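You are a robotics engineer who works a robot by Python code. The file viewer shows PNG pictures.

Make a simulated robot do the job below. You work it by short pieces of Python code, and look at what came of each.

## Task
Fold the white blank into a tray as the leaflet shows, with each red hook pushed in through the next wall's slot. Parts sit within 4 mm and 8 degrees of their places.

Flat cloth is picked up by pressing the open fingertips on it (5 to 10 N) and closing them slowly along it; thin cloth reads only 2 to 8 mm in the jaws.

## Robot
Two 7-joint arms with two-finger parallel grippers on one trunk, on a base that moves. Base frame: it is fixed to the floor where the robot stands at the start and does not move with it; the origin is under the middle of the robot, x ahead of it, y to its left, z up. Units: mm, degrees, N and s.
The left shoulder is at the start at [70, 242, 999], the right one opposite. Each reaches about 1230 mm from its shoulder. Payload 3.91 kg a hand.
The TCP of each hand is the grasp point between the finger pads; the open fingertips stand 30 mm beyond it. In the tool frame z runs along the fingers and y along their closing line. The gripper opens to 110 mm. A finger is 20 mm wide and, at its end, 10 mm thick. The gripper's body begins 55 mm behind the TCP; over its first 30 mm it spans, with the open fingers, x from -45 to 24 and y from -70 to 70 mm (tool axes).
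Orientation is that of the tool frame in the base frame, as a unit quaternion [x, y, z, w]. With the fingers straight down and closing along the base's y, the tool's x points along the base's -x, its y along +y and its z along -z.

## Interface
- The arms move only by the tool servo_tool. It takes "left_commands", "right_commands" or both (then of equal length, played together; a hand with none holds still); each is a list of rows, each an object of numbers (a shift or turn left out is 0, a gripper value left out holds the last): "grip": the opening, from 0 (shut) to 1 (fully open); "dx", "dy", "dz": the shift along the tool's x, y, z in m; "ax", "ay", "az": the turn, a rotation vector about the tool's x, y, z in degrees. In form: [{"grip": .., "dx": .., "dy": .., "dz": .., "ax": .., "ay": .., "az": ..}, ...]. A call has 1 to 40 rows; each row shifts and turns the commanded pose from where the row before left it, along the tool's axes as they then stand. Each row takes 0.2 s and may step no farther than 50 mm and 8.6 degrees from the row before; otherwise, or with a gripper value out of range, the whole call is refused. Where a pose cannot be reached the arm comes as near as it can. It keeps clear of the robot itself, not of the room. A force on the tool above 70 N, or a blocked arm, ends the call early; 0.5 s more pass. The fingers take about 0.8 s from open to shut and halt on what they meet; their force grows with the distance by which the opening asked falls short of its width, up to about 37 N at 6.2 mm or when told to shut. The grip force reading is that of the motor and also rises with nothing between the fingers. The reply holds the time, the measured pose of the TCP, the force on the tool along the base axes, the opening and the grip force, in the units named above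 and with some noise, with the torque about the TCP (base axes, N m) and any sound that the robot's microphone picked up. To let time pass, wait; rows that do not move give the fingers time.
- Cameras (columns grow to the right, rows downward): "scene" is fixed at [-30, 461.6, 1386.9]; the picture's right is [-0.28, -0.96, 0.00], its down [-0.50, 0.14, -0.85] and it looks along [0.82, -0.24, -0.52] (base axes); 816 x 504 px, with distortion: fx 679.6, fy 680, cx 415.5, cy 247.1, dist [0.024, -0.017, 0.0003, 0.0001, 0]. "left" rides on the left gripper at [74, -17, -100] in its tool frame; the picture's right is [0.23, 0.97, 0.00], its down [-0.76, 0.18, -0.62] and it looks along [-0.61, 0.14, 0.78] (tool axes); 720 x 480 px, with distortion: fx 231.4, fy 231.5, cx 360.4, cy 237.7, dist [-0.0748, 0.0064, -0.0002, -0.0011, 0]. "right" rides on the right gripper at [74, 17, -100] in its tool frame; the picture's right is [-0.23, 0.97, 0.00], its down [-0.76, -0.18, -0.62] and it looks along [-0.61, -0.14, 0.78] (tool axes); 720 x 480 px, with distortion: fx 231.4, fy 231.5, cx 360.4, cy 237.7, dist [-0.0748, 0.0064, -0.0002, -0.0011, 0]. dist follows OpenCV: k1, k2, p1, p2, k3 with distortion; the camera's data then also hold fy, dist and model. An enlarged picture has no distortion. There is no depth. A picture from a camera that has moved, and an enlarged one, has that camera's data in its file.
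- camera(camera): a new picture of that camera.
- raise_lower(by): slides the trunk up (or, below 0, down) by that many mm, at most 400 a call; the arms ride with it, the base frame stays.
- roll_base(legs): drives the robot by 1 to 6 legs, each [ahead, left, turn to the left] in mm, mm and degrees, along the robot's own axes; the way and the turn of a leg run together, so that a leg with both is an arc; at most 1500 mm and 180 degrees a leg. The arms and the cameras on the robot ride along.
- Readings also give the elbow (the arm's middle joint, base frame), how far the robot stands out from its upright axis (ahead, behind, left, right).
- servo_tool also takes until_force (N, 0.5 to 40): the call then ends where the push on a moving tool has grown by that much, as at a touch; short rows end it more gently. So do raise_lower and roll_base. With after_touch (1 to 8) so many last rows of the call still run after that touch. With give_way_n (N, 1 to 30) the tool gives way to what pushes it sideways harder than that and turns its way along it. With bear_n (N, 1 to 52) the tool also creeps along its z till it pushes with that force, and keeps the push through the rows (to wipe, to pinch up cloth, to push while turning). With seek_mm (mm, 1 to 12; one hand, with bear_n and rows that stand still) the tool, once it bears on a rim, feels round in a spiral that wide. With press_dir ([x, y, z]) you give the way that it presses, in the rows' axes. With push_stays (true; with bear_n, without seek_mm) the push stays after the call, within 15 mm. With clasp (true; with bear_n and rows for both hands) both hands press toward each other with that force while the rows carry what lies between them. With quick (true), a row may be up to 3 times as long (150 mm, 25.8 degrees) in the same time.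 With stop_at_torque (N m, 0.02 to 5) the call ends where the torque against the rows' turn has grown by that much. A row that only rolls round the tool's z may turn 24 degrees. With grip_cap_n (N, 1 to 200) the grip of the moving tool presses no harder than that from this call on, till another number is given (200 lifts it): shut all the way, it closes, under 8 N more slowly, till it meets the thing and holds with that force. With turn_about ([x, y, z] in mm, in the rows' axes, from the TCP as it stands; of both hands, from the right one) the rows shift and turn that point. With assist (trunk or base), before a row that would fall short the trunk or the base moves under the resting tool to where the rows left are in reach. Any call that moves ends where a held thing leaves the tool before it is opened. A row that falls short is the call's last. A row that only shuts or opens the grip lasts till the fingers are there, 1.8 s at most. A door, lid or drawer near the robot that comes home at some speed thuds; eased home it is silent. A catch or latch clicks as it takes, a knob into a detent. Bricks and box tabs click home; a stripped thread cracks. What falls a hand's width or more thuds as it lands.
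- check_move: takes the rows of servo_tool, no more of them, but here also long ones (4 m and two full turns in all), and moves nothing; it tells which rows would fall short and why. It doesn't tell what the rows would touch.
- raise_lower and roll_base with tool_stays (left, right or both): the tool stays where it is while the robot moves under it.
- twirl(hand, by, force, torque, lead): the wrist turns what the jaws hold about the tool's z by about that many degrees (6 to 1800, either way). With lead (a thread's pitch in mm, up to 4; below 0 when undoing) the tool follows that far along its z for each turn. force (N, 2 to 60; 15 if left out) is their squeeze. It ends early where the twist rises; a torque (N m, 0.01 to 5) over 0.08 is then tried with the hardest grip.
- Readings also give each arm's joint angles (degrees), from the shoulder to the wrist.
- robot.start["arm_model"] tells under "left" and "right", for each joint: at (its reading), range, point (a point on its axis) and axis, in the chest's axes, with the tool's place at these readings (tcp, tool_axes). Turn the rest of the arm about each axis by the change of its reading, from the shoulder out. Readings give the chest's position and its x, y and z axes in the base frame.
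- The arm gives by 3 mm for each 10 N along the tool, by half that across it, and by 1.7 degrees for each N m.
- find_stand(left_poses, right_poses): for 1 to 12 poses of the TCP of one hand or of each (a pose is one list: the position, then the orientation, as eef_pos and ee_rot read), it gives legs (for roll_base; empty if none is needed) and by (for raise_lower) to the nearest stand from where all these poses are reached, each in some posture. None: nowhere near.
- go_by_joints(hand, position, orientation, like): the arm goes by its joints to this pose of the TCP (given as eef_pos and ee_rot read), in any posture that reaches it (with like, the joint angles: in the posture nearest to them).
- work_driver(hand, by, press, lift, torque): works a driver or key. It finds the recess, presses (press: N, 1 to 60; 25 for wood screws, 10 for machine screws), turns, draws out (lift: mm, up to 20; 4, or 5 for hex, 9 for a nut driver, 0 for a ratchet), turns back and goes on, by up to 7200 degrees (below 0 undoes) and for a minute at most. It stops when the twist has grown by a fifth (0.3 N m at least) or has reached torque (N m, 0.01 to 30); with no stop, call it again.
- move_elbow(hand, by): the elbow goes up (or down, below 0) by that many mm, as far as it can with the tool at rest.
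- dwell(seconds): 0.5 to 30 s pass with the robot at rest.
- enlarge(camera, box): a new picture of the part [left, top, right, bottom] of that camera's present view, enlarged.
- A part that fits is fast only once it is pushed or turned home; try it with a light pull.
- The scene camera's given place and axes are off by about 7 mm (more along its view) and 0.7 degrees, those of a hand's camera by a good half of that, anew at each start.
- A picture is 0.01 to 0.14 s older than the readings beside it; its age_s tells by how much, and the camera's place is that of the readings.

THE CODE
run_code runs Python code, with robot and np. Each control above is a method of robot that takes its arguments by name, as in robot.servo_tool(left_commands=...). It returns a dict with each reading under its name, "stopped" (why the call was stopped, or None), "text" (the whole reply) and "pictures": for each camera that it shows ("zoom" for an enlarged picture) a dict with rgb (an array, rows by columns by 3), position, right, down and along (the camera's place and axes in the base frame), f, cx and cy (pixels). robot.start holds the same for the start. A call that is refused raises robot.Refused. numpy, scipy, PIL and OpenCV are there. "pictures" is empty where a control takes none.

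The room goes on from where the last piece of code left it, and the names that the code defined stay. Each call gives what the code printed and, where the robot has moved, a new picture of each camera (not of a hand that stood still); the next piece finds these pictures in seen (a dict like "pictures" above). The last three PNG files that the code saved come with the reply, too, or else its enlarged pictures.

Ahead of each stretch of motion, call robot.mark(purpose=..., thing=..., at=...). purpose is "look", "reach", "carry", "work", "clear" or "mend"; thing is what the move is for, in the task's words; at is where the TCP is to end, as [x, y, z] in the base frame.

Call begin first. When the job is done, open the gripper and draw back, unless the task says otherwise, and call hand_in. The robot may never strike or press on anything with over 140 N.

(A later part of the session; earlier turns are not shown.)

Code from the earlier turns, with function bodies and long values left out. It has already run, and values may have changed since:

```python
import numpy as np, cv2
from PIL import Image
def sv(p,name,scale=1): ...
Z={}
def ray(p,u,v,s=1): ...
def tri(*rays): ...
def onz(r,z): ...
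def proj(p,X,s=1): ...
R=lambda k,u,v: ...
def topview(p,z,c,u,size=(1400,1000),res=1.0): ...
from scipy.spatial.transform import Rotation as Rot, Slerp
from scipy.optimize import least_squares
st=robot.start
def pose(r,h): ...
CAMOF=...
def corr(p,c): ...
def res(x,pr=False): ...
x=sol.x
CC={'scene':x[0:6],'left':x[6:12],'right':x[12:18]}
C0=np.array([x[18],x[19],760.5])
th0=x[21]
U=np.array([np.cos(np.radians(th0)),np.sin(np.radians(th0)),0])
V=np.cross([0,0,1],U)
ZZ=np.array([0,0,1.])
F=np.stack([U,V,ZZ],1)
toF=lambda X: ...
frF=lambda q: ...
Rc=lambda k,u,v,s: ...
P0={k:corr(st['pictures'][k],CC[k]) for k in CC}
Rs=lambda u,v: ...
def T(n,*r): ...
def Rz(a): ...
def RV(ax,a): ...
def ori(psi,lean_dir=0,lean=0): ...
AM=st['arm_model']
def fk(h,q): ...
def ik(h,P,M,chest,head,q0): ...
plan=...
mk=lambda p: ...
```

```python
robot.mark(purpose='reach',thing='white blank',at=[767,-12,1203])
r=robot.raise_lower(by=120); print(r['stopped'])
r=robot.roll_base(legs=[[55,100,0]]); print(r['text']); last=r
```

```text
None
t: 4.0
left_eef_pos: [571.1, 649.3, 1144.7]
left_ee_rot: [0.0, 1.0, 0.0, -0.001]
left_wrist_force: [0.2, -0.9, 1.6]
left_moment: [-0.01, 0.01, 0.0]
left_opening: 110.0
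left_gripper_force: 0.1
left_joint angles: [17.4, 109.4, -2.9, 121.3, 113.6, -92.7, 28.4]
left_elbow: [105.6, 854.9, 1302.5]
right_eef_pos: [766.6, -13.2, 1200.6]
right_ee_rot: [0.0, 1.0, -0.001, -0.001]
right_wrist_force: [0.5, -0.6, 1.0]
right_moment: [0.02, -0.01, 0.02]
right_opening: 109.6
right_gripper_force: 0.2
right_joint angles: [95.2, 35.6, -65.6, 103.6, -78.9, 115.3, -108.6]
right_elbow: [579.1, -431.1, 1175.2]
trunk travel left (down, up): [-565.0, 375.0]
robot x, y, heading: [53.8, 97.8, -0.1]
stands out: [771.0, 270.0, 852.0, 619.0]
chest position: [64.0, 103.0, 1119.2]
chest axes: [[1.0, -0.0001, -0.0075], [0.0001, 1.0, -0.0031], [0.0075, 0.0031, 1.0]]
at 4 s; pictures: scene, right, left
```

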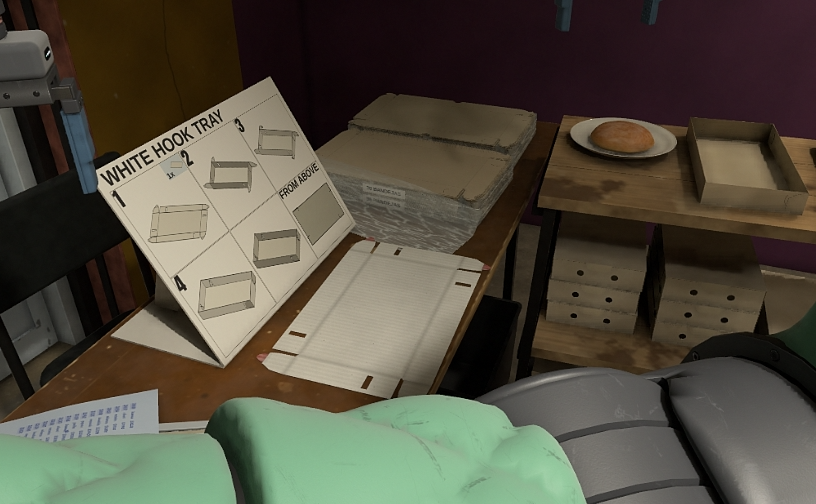

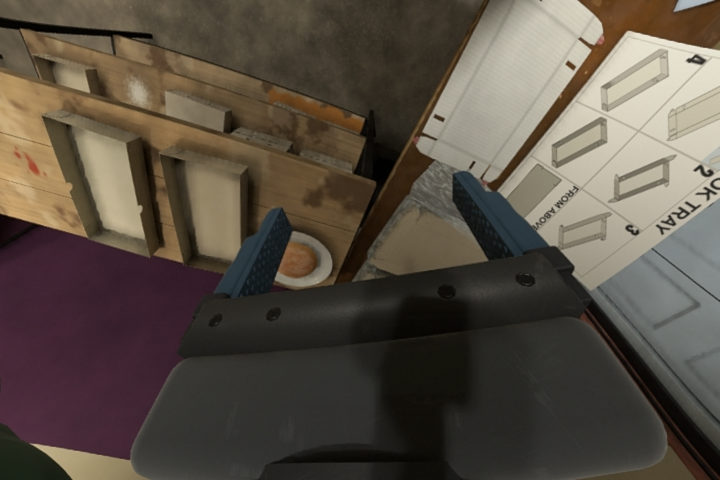

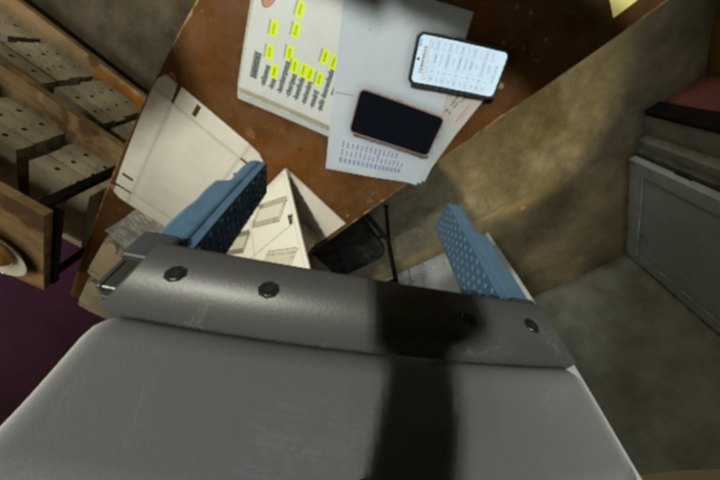

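```python
def zoom(cam,box,name=None,s=1.5):
    p=corr(robot.enlarge(camera=cam,box=[int(round(b)) for b in box])['pictures']['zoom'],CC[cam])
    if name: sv(p,name+'.png',s)
    return p
zl=zoom('scene',[95,130,290,330],'a')
T('leaflet top near',ray(P0['scene'],96,160),ray(corr(seen['right'],CC['right']),719,100))
chest=np.array(last['chest position'])
Mh=ori(180,180,20); tip=np.array([-55,0,1.3])
def tcp_from_tip(tipF,M,off=(0,0,30)): return frF(tipF)-M@np.array(off,float)
Ph=tcp_from_tip(tip+[-25,0,90],Mh)
for q0 in [[70,40,-75,115,80,-80,20],[85,40,-90,115,85,-70,20],[60,45,-65,115,75,-85,20]]:
    q,e,el=ik('left',Ph,Mh,chest,0,np.array(q0,float)); print(np.round(q),e,el,toF(el))
    qa=np.array(last['left_joint angles'])
    for t in np.linspace(0,1,6):
        p,m,pp=fk('left',qa+(q-qa)*t); print('  ',np.round(toF(p+chest)),np.round(toF(pp[3]+chest)),m[:,2])
```

```text
leaflet top near [845.37 606.98 973.42] [-144.8   298.43  212.92] [60.68 60.68]
[ 69.  60. -74. 125.  71. -77.  30.] 0.0004975788048816314 [ 413.09  793.23 1025.86] [-607.49  212.01  265.36]
   [-401.  174.  396.] [-895.   91.  543.] [ 0.01  0.   -1.  ]
   [-387.  194.  311.] [-897.  119.  448.] [ 0.07 -0.07 -0.99]
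   [-335.  183.  233.] [-863.  149.  364.] [ 0.12 -0.13 -0.98]
   [-257.  144.  174.] [-797.  177.  301.] [ 0.16 -0.17 -0.97]
   [-170.   80.  138.] [-709.  200.  267.] [ 0.22 -0.19 -0.96]
   [-90.   0. 119.] [-607.  212.  265.] [ 0.28 -0.19 -0.94]
[ 85.  61. -92. 125.  74. -69.  33.] 0.0005415943445372887 [ 420.9  797.5 1095.3] [-603.39  219.91  334.8 ]
   [-401.  174.  396.] [-895.   91.  543.] [ 0.01  0.   -1.  ]
   [-388.  194.  307.] [-902.  117.  447.] [ 0.08 -0.1  -0.99]
   [-329.  180.  228.] [-865.  148.  366.] [ 0.13 -0.17 -0.98]
   [-245.  135.  171.] [-794.  180.  315.] [ 0.18 -0.22 -0.96]
   [-158.   69.  138.] [-701.  207.  304.] [ 0.22 -0.22 -0.95]
   [-90.   0. 119.] [-603.  220.  335.] [ 0.28 -0.19 -0.94]
[ 60.  58. -62. 125.  69. -82.  28.] 0.0003765473056226385 [408.15 784.11 979.62] [-606.51  201.68  219.12]
   [-401.  174.  396.] [-895.   91.  543.] [ 0.01  0.   -1.  ]
   [-386.  193.  313.] [-894.  122.  446.] [ 0.06 -0.06 -1.  ]
   [-336.  184.  235.] [-860.  151.  358.] [ 0.11 -0.11 -0.99]
   [-261.  147.  175.] [-796.  176.  287.] [ 0.15 -0.15 -0.98]
   [-174.   84.  137.] [-708.  194.  239.] [ 0.21 -0.17 -0.96]
   [-90.   0. 119.] [-607.  202.  219.] [ 0.28 -0.19 -0.94]
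at 4 s; pictures: a.png
```

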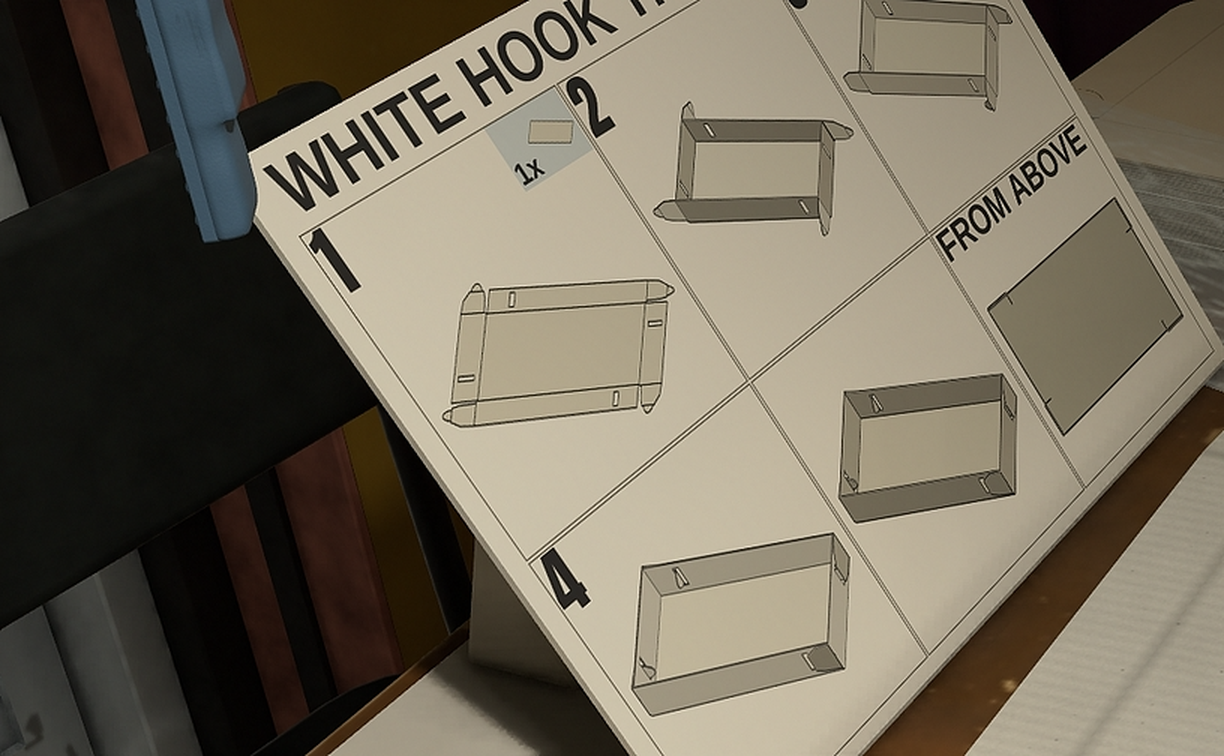

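```python
def quat(M): return [float(t) for t in Rot.from_matrix(M).as_quat()]
def L3(P): return [float(round(t,1)) for t in P]
def rows_from(P,M,seq):
    out=[]
    for P2,M2,g in seq:
        d=M.T@(P2-P)/1000; a_=np.degrees(Rot.from_matrix(M.T@M2).as_rotvec())
        row=dict(dx=float(d[0]),dy=float(d[1]),dz=float(d[2]),ax=float(a_[0]),ay=float(a_[1]),az=float(a_[2]))
        if g is not None: row['grip']=float(np.clip(g/110,0,1))
        out.append(row);P,M=P2,M2
    return out
def spline(P,M,wps,n=None,vmax=42,wmax=7.5,grip=None,smooth=0.12,grip_at=0.0):
    "flowing path through waypoints (corners rounded), eased at both ends"
    Ps=[P]+[w[0] for w in wps];Ms=[M]+[w[1] for w in wps]
    c=[max(np.linalg.norm(Ps[i+1]-Ps[i])/vmax,np.degrees(Rot.from_matrix(Ms[i].T@Ms[i+1]).magnitude())/wmax,1e-3) for i in range(len(wps))]
    s=np.r_[0,np.cumsum(c)];tot=s[-1]
    if n is None: n=int(np.ceil(tot))+2
    w=np.ones(n)
    if n>=4: w[0]=w[-1]=0.35;w[1]=w[-2]=0.75
    t=np.minimum(np.cumsum(w)/w.sum()*tot,tot)
    sl=Slerp(s,Rot.from_matrix(np.array(Ms)));Pa=np.array(Ps)
    def at(ti):
        h=min(smooth*tot,1.0,ti,tot-ti);tt=ti+np.linspace(-h,h,9)
        return np.array([np.interp(tt,s,Pa[:,k]).mean() for k in range(3)])
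    return [(at(ti),sl(ti).as_matrix(),grip if ti>=grip_at*tot else None) for ti in t]
def show(r,hs=('left','right')):
    if r['stopped']: print('STOP:',r['stopped'])
    for h in hs:
        P,M=pose(r,h);Mf=F.T@M
        print(h,'tip',toF(P+30*M[:,2]),'psi %.1f'%(np.degrees(np.arctan2(Mf[1,0],Mf[0,0]))%360),'lean',np.degrees(np.arcsin(-Mf[:2,2])),'F',np.array(r[h+'_wrist_force'])@F,'M',np.array(r[h+'_moment'])@F,'op',r[h+'_opening'],'gf',r[h+'_gripper_force'])
def arms(r):
    for h in ('left','right'): print(h,r[h+'_joint angles'],'elbow',np.round(toF(r[h+'_elbow'])))
    print('chest',r['chest position'])
def servo(**kw):
    global last
    last=robot.servo_tool(**kw); return last
Mh=ori(180,180,20); tipH=np.array([-60,0,1.2])
robot.mark(purpose='reach',thing='white blank, floor panel to hold down',at=L3(tcp_from_tip(tipH,Mh)))
Ph=tcp_from_tip(tipH+[-40,-10,105],Mh)
q,e,el=ik('left',Ph,Mh,chest,0,np.array([65,45,-68,120,72,-80,28.]))
last=robot.go_by_joints(hand='left',position=L3(Ph),orientation=quat(Mh),like=[float(t) for t in q]); show(last); arms(last)
```

```text
left tip [-100.15  -10.84  106.48] psi 180.3 lean [-19.81   0.18] F [ 0.69 -0.14  0.1 ] M [-0.01  0.01  0.01] op 110.0 gf 0.2
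right tip [ 135.99 -260.61  409.8 ] psi 213.9 lean [0.03 0.16] F [0.16 0.83 0.6 ] M [ 0.01 -0.02 -0.02] op 109.6 gf 0.1
left [65.8, 61.2, -67.1, 129.0, 71.5, -81.0, 31.3] elbow [-621.  206.  253.]
right [95.3, 35.4, -65.5, 103.7, -78.8, 115.4, -108.2] elbow [ 211. -709.  414.]
chest [65.1, 101.4, 1118.2]
at 8 s; pictures: scene, left
```

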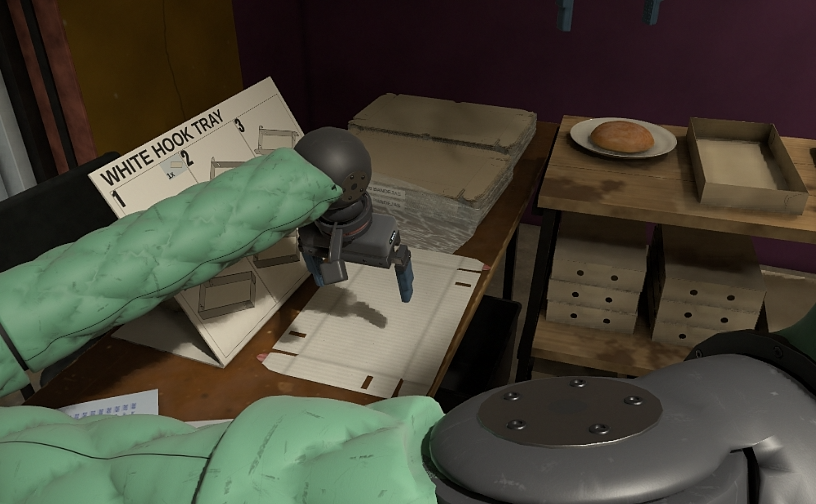

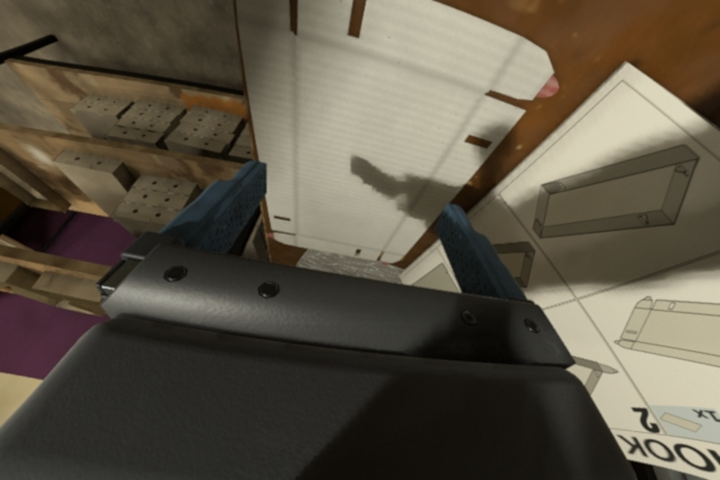

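```python
HA,HB,WH,TH=139.7,76.05,41.7,1.2
WN={'L':90,'F':0,'R':270,'N':180}   # outward normal of each wall; its ear lies at normal-90
TP=np.array([0,0,0.,0.])  # tray pose in F: u,v,z,yaw
def dirv(a): return np.array([np.cos(np.radians(a)),np.sin(np.radians(a)),0])
def model(ang=None,tp=None):
    ang=ang or {}; tp=TP if tp is None else tp; out={}
    for w,nd in WN.items():
        a1,a2,a3=ang.get(w,(0,0,0))
        n=dirv(nd+tp[3]);t=dirv(nd-90+tp[3]);dn,dt=(HB,HA) if w in 'LR' else (HA,HB)
        o=np.array([tp[0],tp[1],tp[2]+TH])+dn*n
        up=np.cos(np.radians(a1))*n+np.sin(np.radians(a1))*ZZ; inn=-np.sin(np.radians(a1))*n+np.cos(np.radians(a1))*ZZ
        p=lambda s,h:o+s*t+h*up
        out[w]=np.array([p(-dt+.8,0),p(-dt+.8,WH),p(dt+1.8,WH),p(dt+1.8,2),p(dt,0)])
        out[w+'s']=np.array([p(-dt+36.5,9),p(-dt+36.5,34.8),p(-dt+44.9,34.8),p(-dt+44.9,9)])
        e=np.cos(np.radians(a2))*t+np.sin(np.radians(a2))*inn; o2=p(dt+1.8,0)
        out[w+'e']=np.array([o2+s*e+h*up for s,h in [(0,4),(26,5.3),(37.9,8.2),(37.9,31),(22,40),(0,41.7)]])
        k=np.cos(np.radians(a2+a3))*t+np.sin(np.radians(a2+a3))*inn; o3=o2+37.9*e
        out[w+'h']=np.array([o3+s*k+h*up for s,h in [(0,11.2),(6,12.5),(11,16),(13.3,20),(12.5,23.5),(6,27.5),(0,29)]])
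    return out
def overlay(p,name,ang=None,tp=None,s=1.5):
    im=cv2.resize(p['rgb'],None,fx=s,fy=s,interpolation=cv2.INTER_CUBIC)
    for k,poly in model(ang,tp).items():
        for i in range(len(poly)):
            X=frF(np.linspace(poly[i],poly[(i+1)%len(poly)],30))
            d=X-p['position'];ok=(d@p['along'])/np.linalg.norm(d,axis=1)>0.3
            if ok.sum()>1: cv2.polylines(im,[np.round(proj(p,X[ok],s)*8).astype(np.int32)],False,(0,255,0),1,cv2.LINE_AA,3)
    Image.fromarray(im).save(name+'.png')
cam=lambda c:corr(robot.camera(camera=c)['pictures'][c],CC[c])
overlay(cam('left'),'a',s=2)
Mw=ori(180,90,1.5); OP=70
Pw=tcp_from_tip([70,HB+WH+4,22],Mw,(0,OP/2,30))
Pl=tcp_from_tip(tipH+[0,0,7],Mh)
robot.mark(purpose='reach',thing='white blank, back wall edge',at=L3(Pw-[0,0,22]))
sr=spline(*pose(last,'right'),[(Pw+frF([10,-25,60])-C0,Mw),(Pw,Mw)],grip=OP)
sl=spline(*pose(last,'left'),[(Pl,Mh)],n=len(sr),grip=50)
rr=rows_from(*pose(last,'right'),sr); rl=rows_from(*pose(last,'left'),sl)
print(len(rr),robot.check_move(left_commands=rl,right_commands=rr)['text'])
show(servo(left_commands=rl,right_commands=rr)); arms(last); print(toF(Pw+30*Mw[:,2]),toF(Pl+30*Mh[:,2]))
overlay(cam('right'),'b',s=2)
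overlay(zoom('right',[330,90,540,230]),'c',s=2)
```

```text
15 every row is in reach
left tip [-60.7    0.9    7.81] psi 179.9 lean [-20.03   0.17] F [-0.28  0.42  0.8 ] M [-0.02  0.01  0.  ] op 50.2 gf 0.1
right tip [70.21 87.   25.51] psi 180.1 lean [0.04 1.45] F [ 0.25  0.17 -0.1 ] M [-0.01  0.04  0.  ] op 70.1 gf 0.1
left [60.1, 57.0, -71.0, 122.1, 63.0, -75.1, 29.1] elbow [-598.  198.  208.]
right [86.2, 2.1, -96.1, 68.0, -91.4, 83.7, -80.0] elbow [ 117. -409.  321.]
chest [66.1, 103.8, 1119.4]
[70.   86.76 22.92] [-60.    0.    8.2]
at 12 s; pictures: scene, right, left, a.png, b.png, c.png
```

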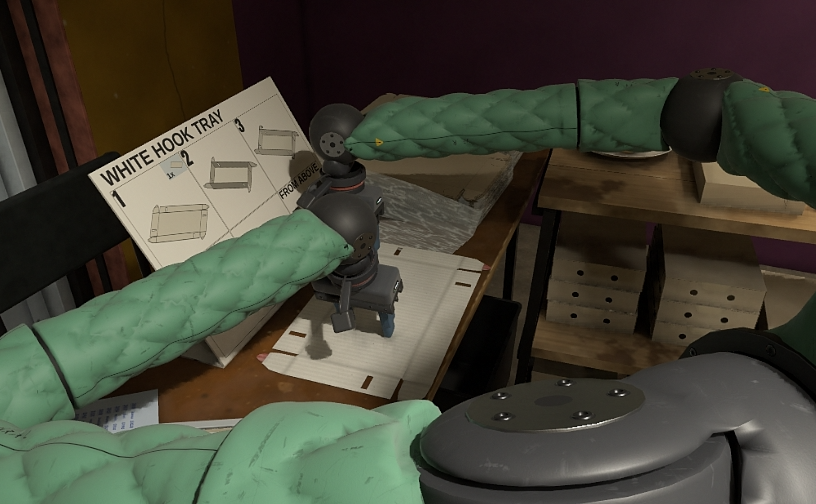

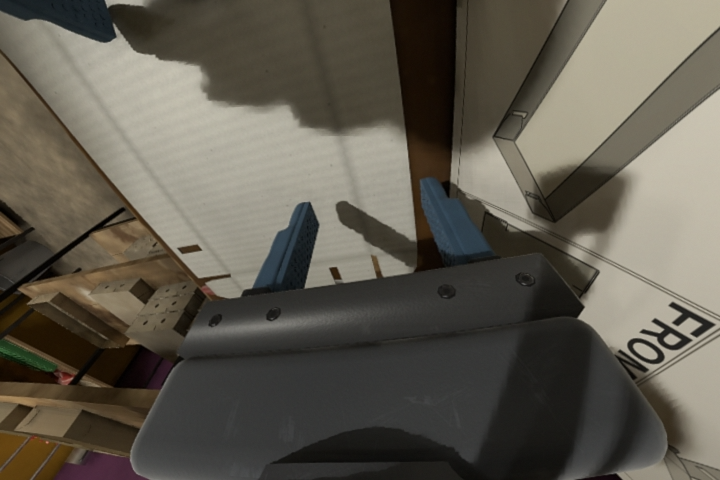

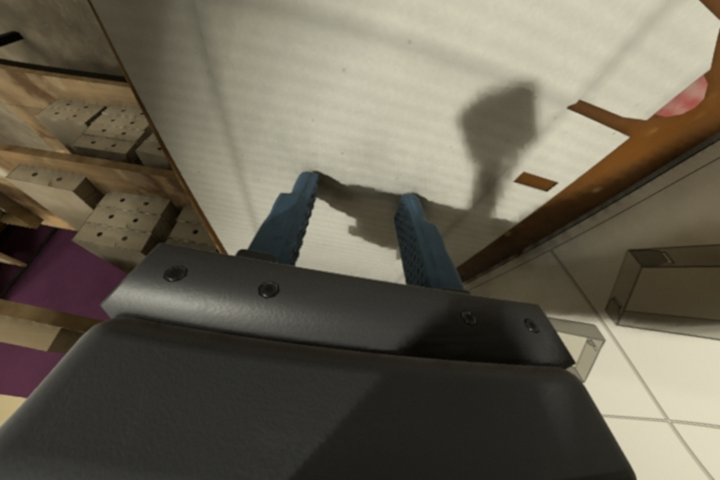

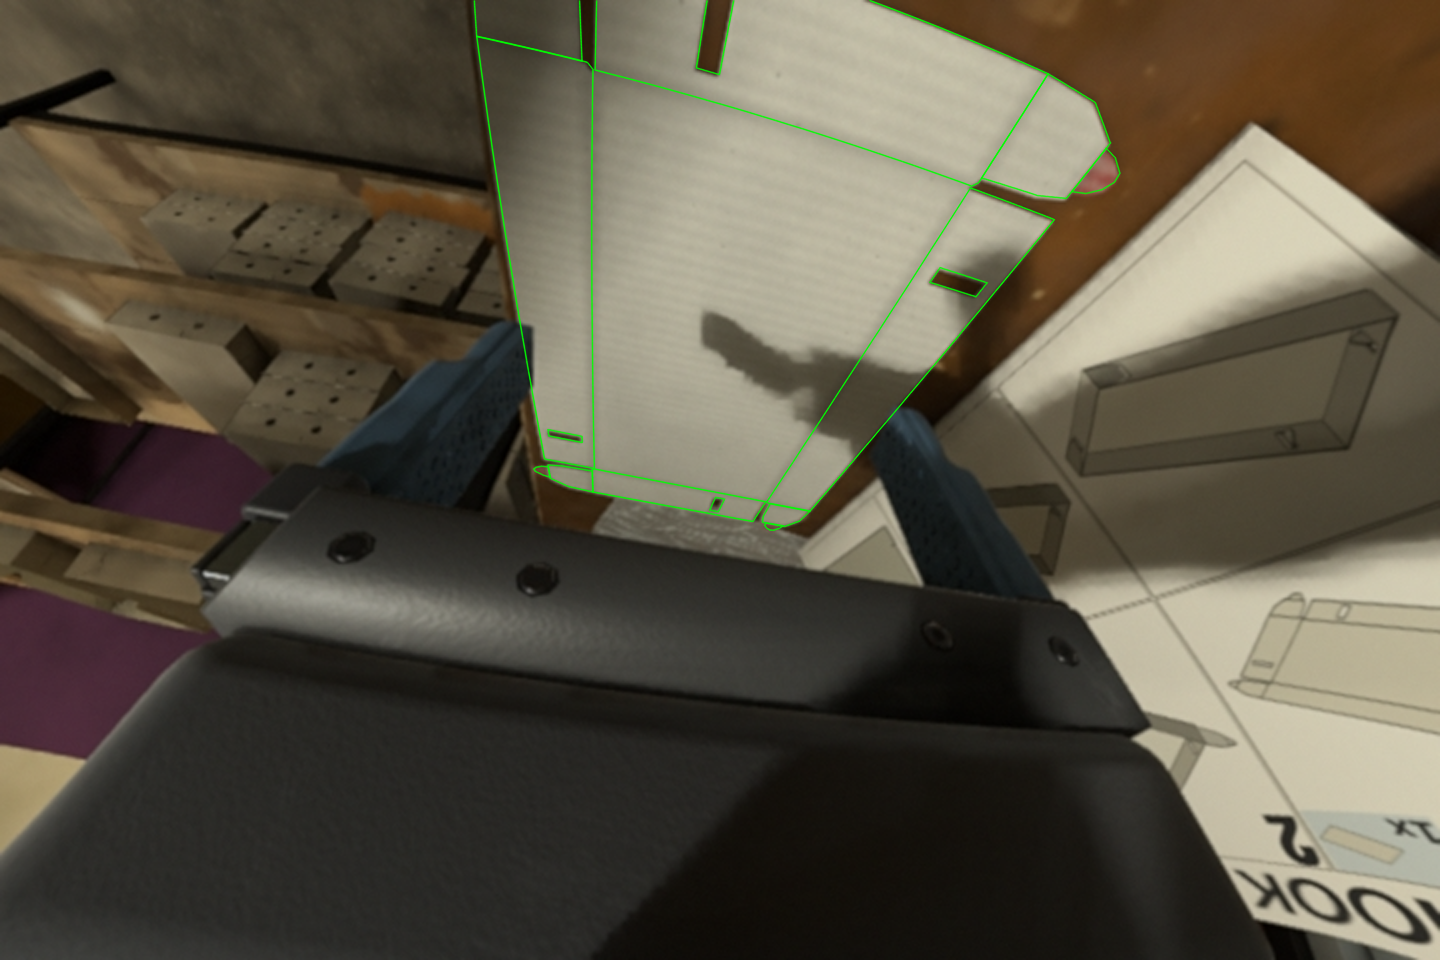

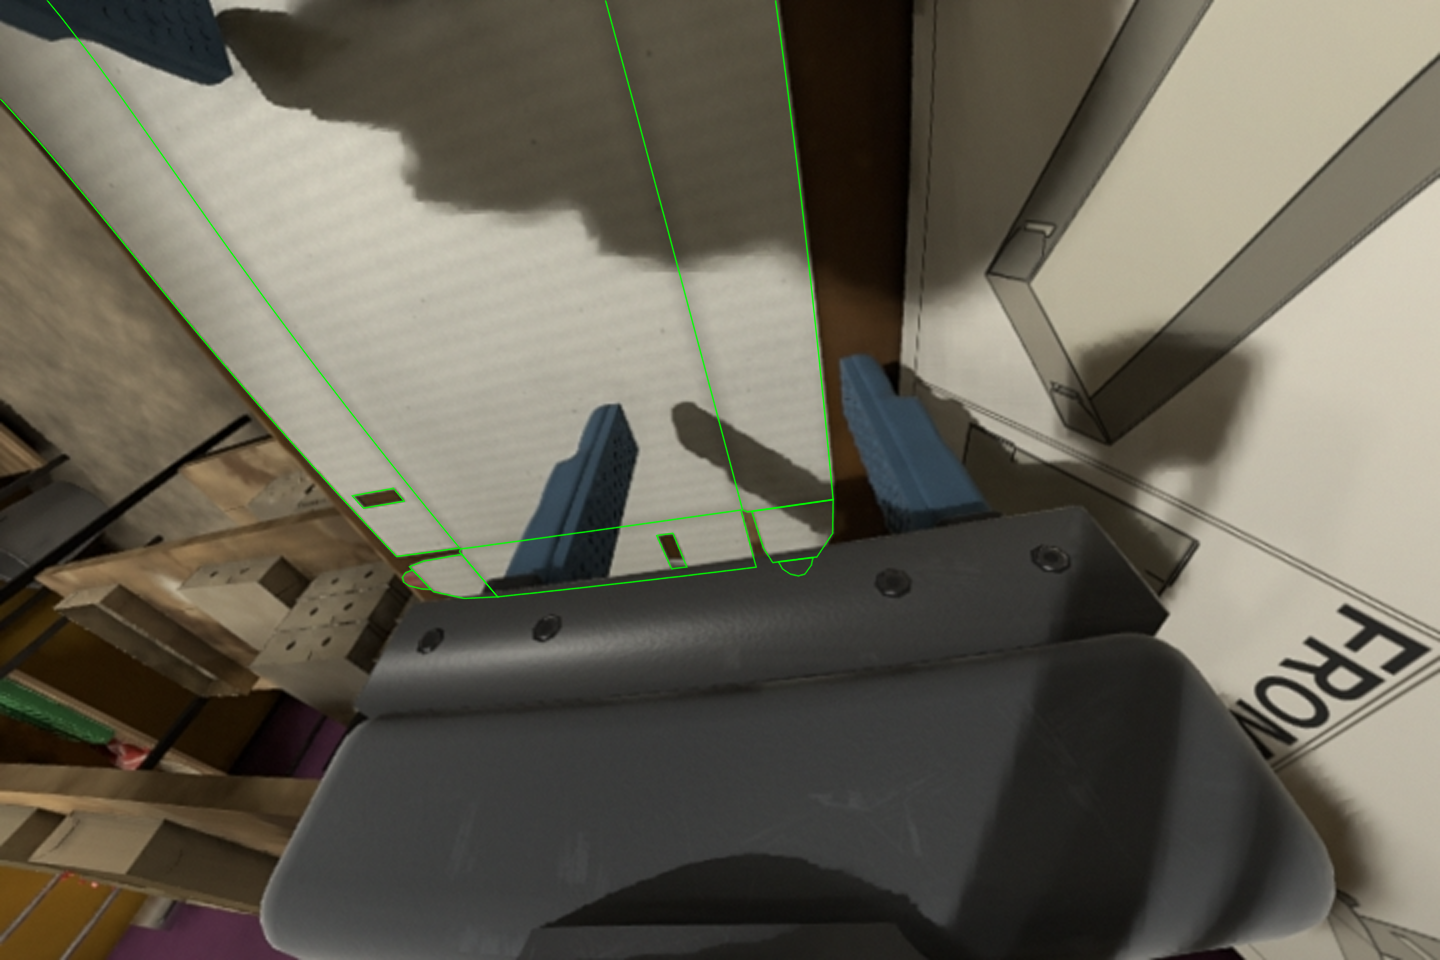

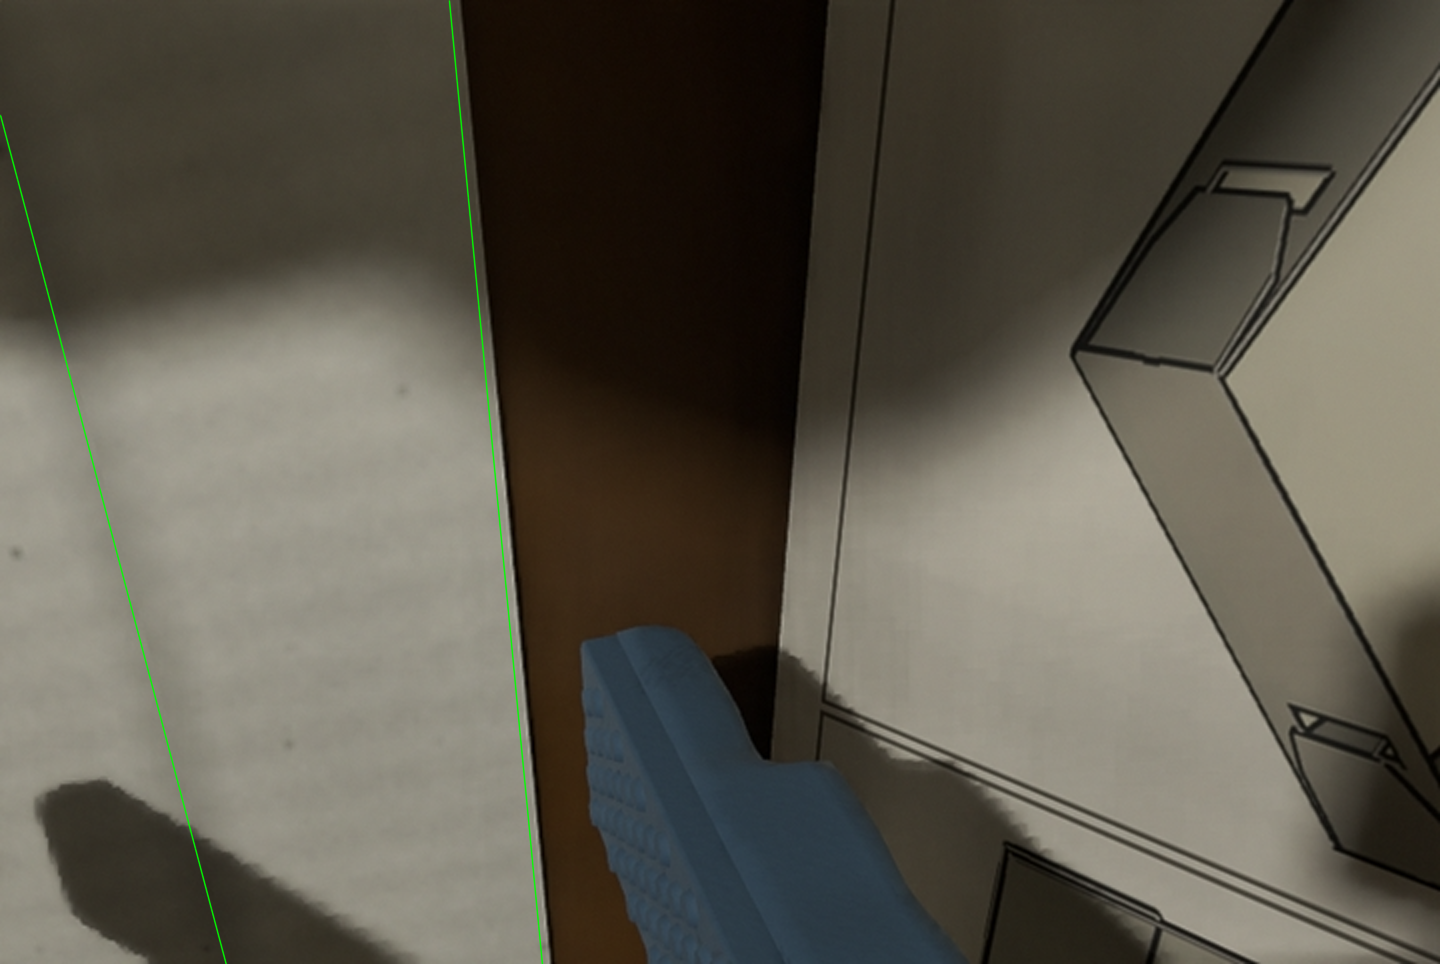

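```python
def drows(h,dFs,r=None):
    M=pose(r or last,h)[1]
    out=[]
    for d in dFs:
        t=M.T@(F@np.array(d,float))/1000; out.append(dict(dx=float(t[0]),dy=float(t[1]),dz=float(t[2])))
    return out
def tdir(h,dF): return [float(t) for t in pose(last,h)[1].T@(F@np.array(dF,float))]
still=lambda n:[dict(dx=0.)]*n
robot.mark(purpose='work',thing='hold the white blank down',at=L3(tcp_from_tip(tipH,Mh)))
show(servo(left_commands=drows('left',[(0,0,-2),(0,0,-1)])+still(3),bear_n=20,press_dir=tdir('left',(0,0,-1)),push_stays=True)); print(last['text'][:300])
robot.mark(purpose='reach',thing='white blank, back wall edge',at=L3(Pw-[0,0,22]))
show(servo(right_commands=drows('right',[(0,0,-5)]*4+[(0,0,-2),(0,0,-1)]+[(0,0,-0.6)]*8),until_force=2)); print(last['text'][:300])
zoom('right',[370,130,490,210],'a',2);
```

```text
left tip [-60.18   1.67   3.88] psi 179.9 lean [-20.37   0.08] F [-0.14 -1.05 20.6 ] M [-0.04 -0.04  0.03] op 50.2 gf 0.0
right tip [70.54 86.5  26.31] psi 180.1 lean [0.04 1.45] F [0.33 0.22 0.1 ] M [-0.   -0.01  0.03] op 70.1 gf 0.0
t: 13.6
left_eef_pos: [741.5, 319.3, 792.5]
left_ee_rot: [0.288, 0.941, -0.052, 0.169]
left_wrist_force: [-0.7, -0.8, 20.6]
left_mean force: [1.1, -0.22, 22.1]
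left_still pressing with: 20
left_moment: [-0.05, -0.01, 0.03]
left_opening: 50.2
left_gripper_force: 0.0
left_joint angles: [59.6, 56.9, -7
STOP: stopped in row 13 (right hand): the force on the tool changed by as much as was asked; the commanded pose now lies on the row's line, as far along as the tool got
left tip [-60.18   1.67   3.88] psi 179.9 lean [-20.37   0.08] F [ 0.33 -0.14 20.8 ] M [-0.01 -0.04  0.04] op 50.2 gf 0.0
right tip [70.16 86.1   1.31] psi 180.2 lean [-0.07  1.42] F [ 0.   -1.08  0.  ] M [ 0.03 -0.02  0.02] op 70.1 gf 0.1
t: 16.8
left_eef_pos: [741.5, 319.3, 792.5]
left_ee_rot: [0.288, 0.941, -0.052, 0.169]
left_wrist_force: [0.2, -0.3, 20.8]
left_still pressing with: 20
left_moment: [-0.03, -0.03, 0.04]
left_opening: 50.2
left_gripper_force: 0.0
left_joint angles: [59.6, 56.9, -71.0, 121.8, 62.4, -74.4, 28.8]
left_e
at 17 s; pictures: scene, right, left, a.png
```

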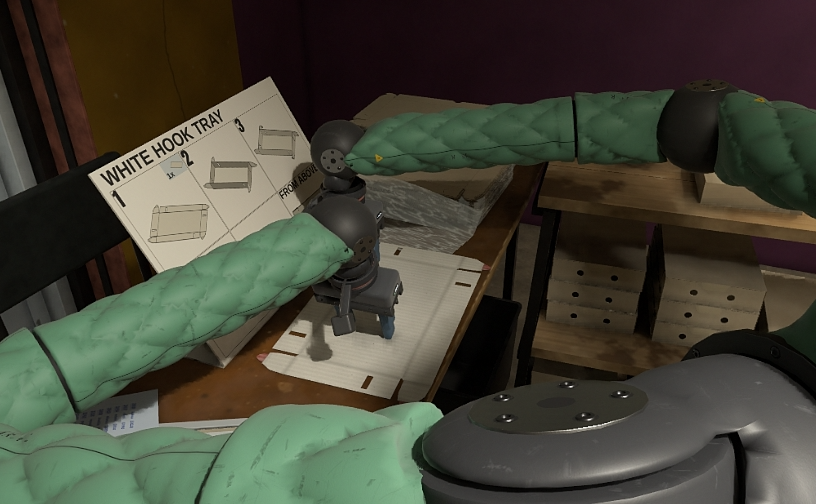

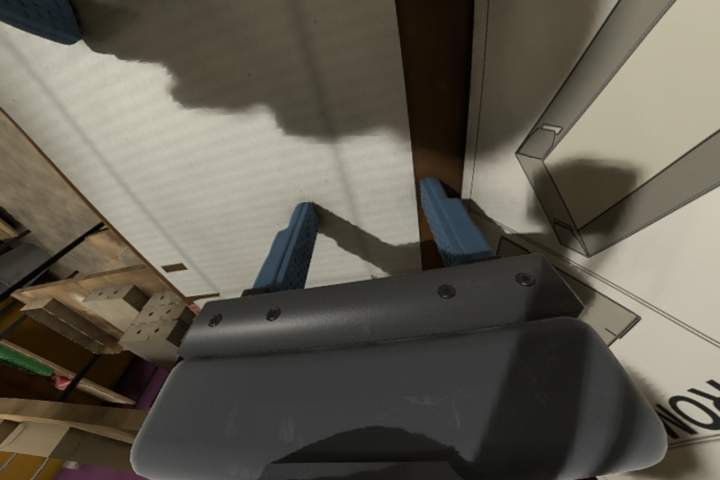

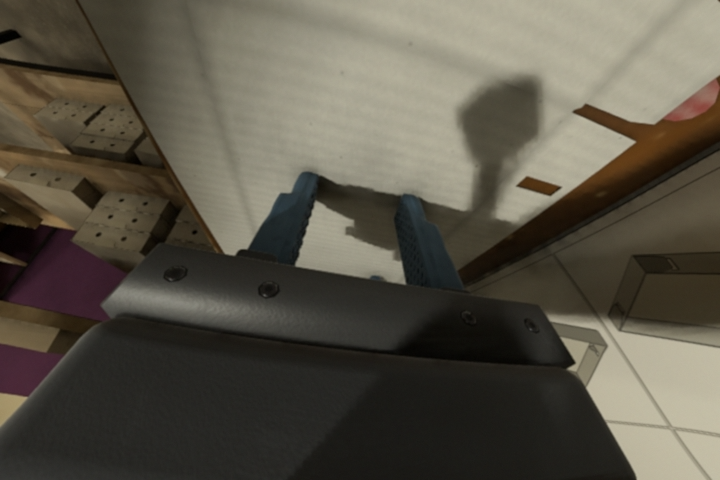

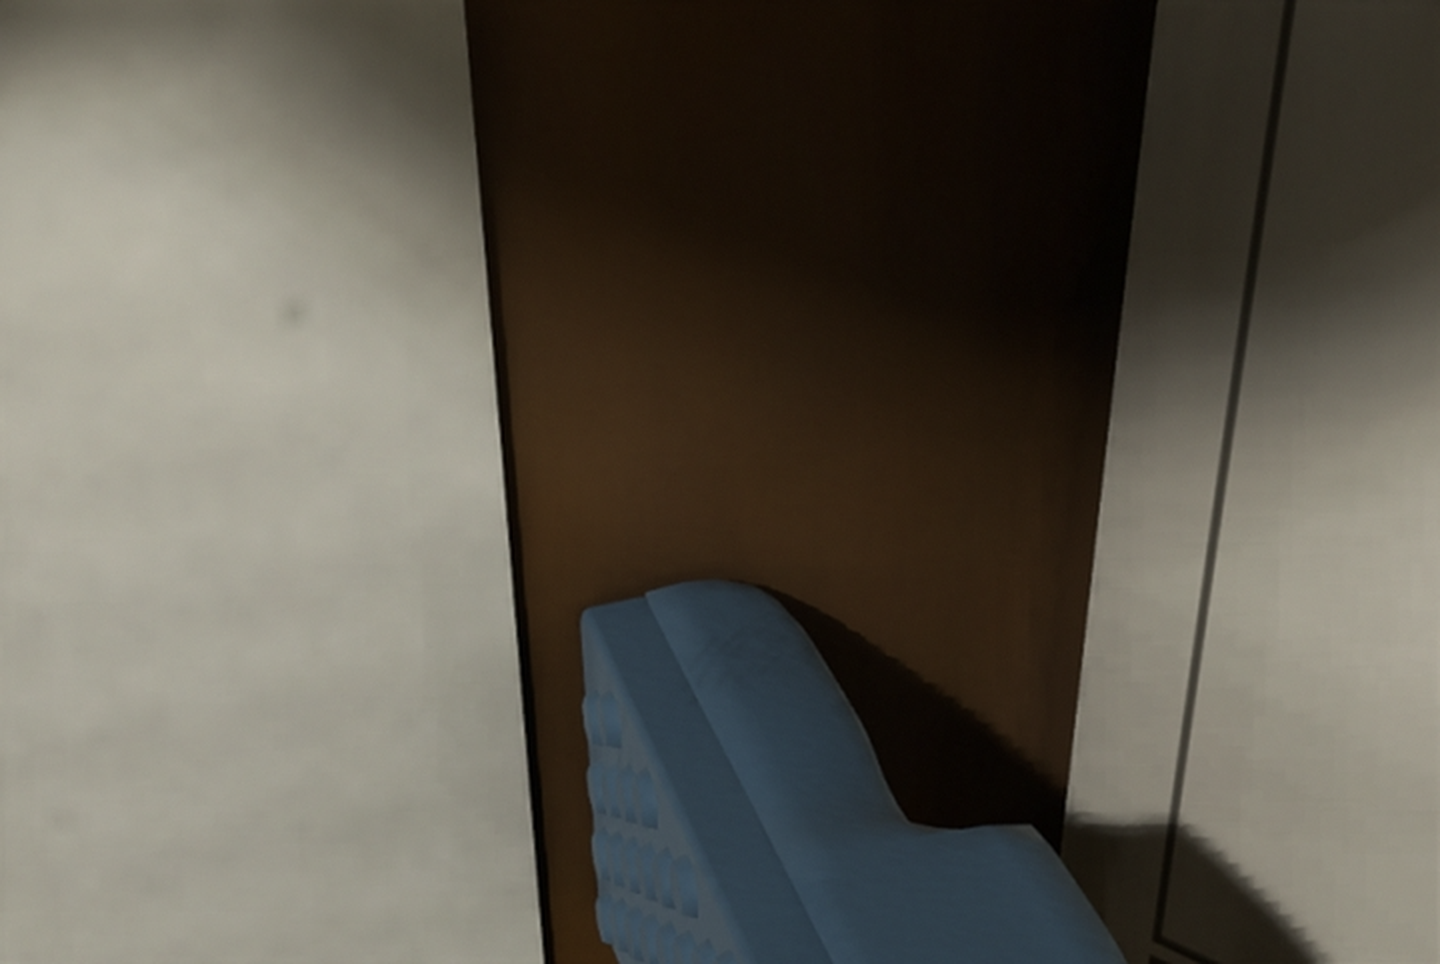

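```python
def mf(h='right'):
    k=h+'_mean force'
    return np.array(last[k])@F if k in last else None
robot.mark(purpose='work',thing='fold up the back wall of the white blank',at=L3(frF([70,20,60])))
show(servo(right_commands=drows('right',[(0,-1.5,-0.2),(0,-1.5,-0.2),(0,-1.2,0)])+still(3))); print(mf())
zoom('right',[370,130,490,210],'a',2);
```

```text
left tip [-60.18   1.67   3.88] psi 179.9 lean [-20.37   0.08] F [ 1.2  -0.88 21.  ] M [-0.01 -0.03 -0.01] op 50.2 gf 0.1
right tip [71.2  83.5   0.01] psi 180.2 lean [-0.04  1.31] F [0.07 2.58 0.7 ] M [0.09 0.01 0.  ] op 70.3 gf 1.5
[0.01 2.21 0.75]
at 18 s; pictures: scene, a.png
```

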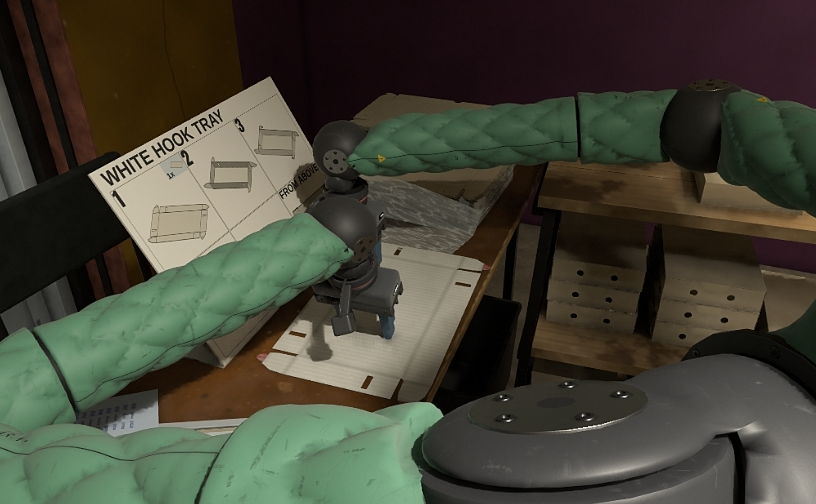

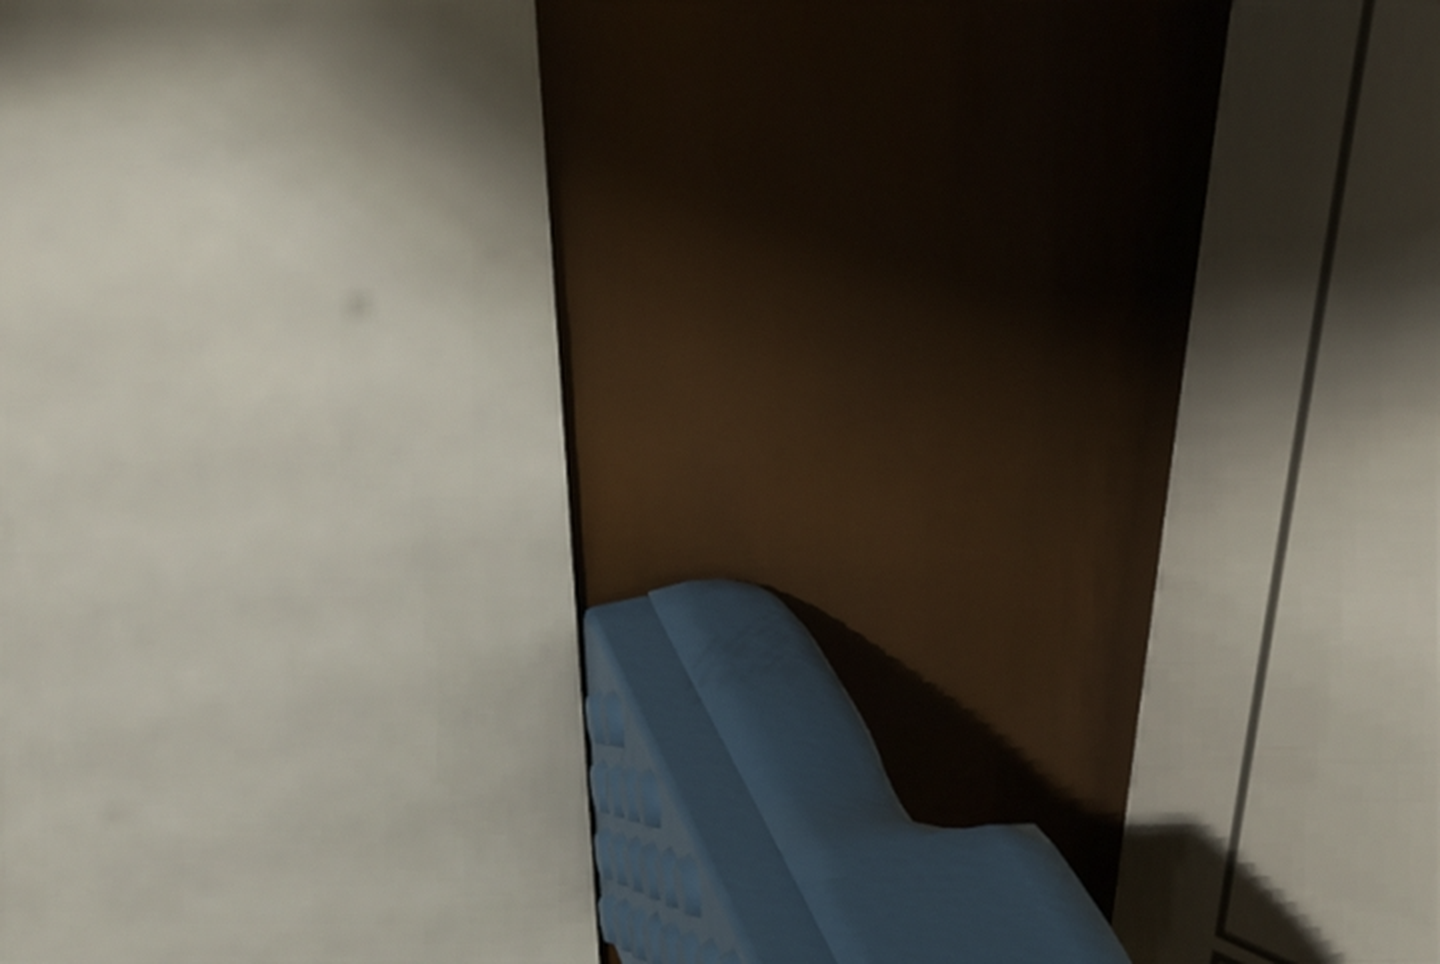

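```python
def arc(nd,pts_):
    "steps between polar points (radius, angle) about a crease with outward normal nd"
    n=dirv(nd);P=[r*(np.cos(np.radians(a))*n+np.sin(np.radians(a))*ZZ) for r,a in pts_]
    return list(np.diff(P,axis=0))
show(servo(right_commands=drows('right',arc(90,[(42,0),(41,0),(41,3),(41,8),(41,14),(41,20)]))+still(2))); print(mf())
zoom('right',[370,130,490,210],'a',2);
overlay(zoom('scene',[250,300,386,384]),'b',{'L':(20,0,0)})
```

```text
left tip [-60.21   1.51   3.87] psi 179.6 lean [-20.36   0.12] F [-0.13 -1.41 18.9 ] M [-0.03 -0.07 -0.04] op 50.2 gf 0.0
right tip [69.26 79.26 14.11] psi 180.2 lean [0.04 1.45] F [ 0.14 -0.39 -0.2 ] M [0.02 0.   0.01] op 70.1 gf 0.0
[ 0.31  0.43 -0.33]
at 20 s; pictures: scene, right, a.png, b.png
```

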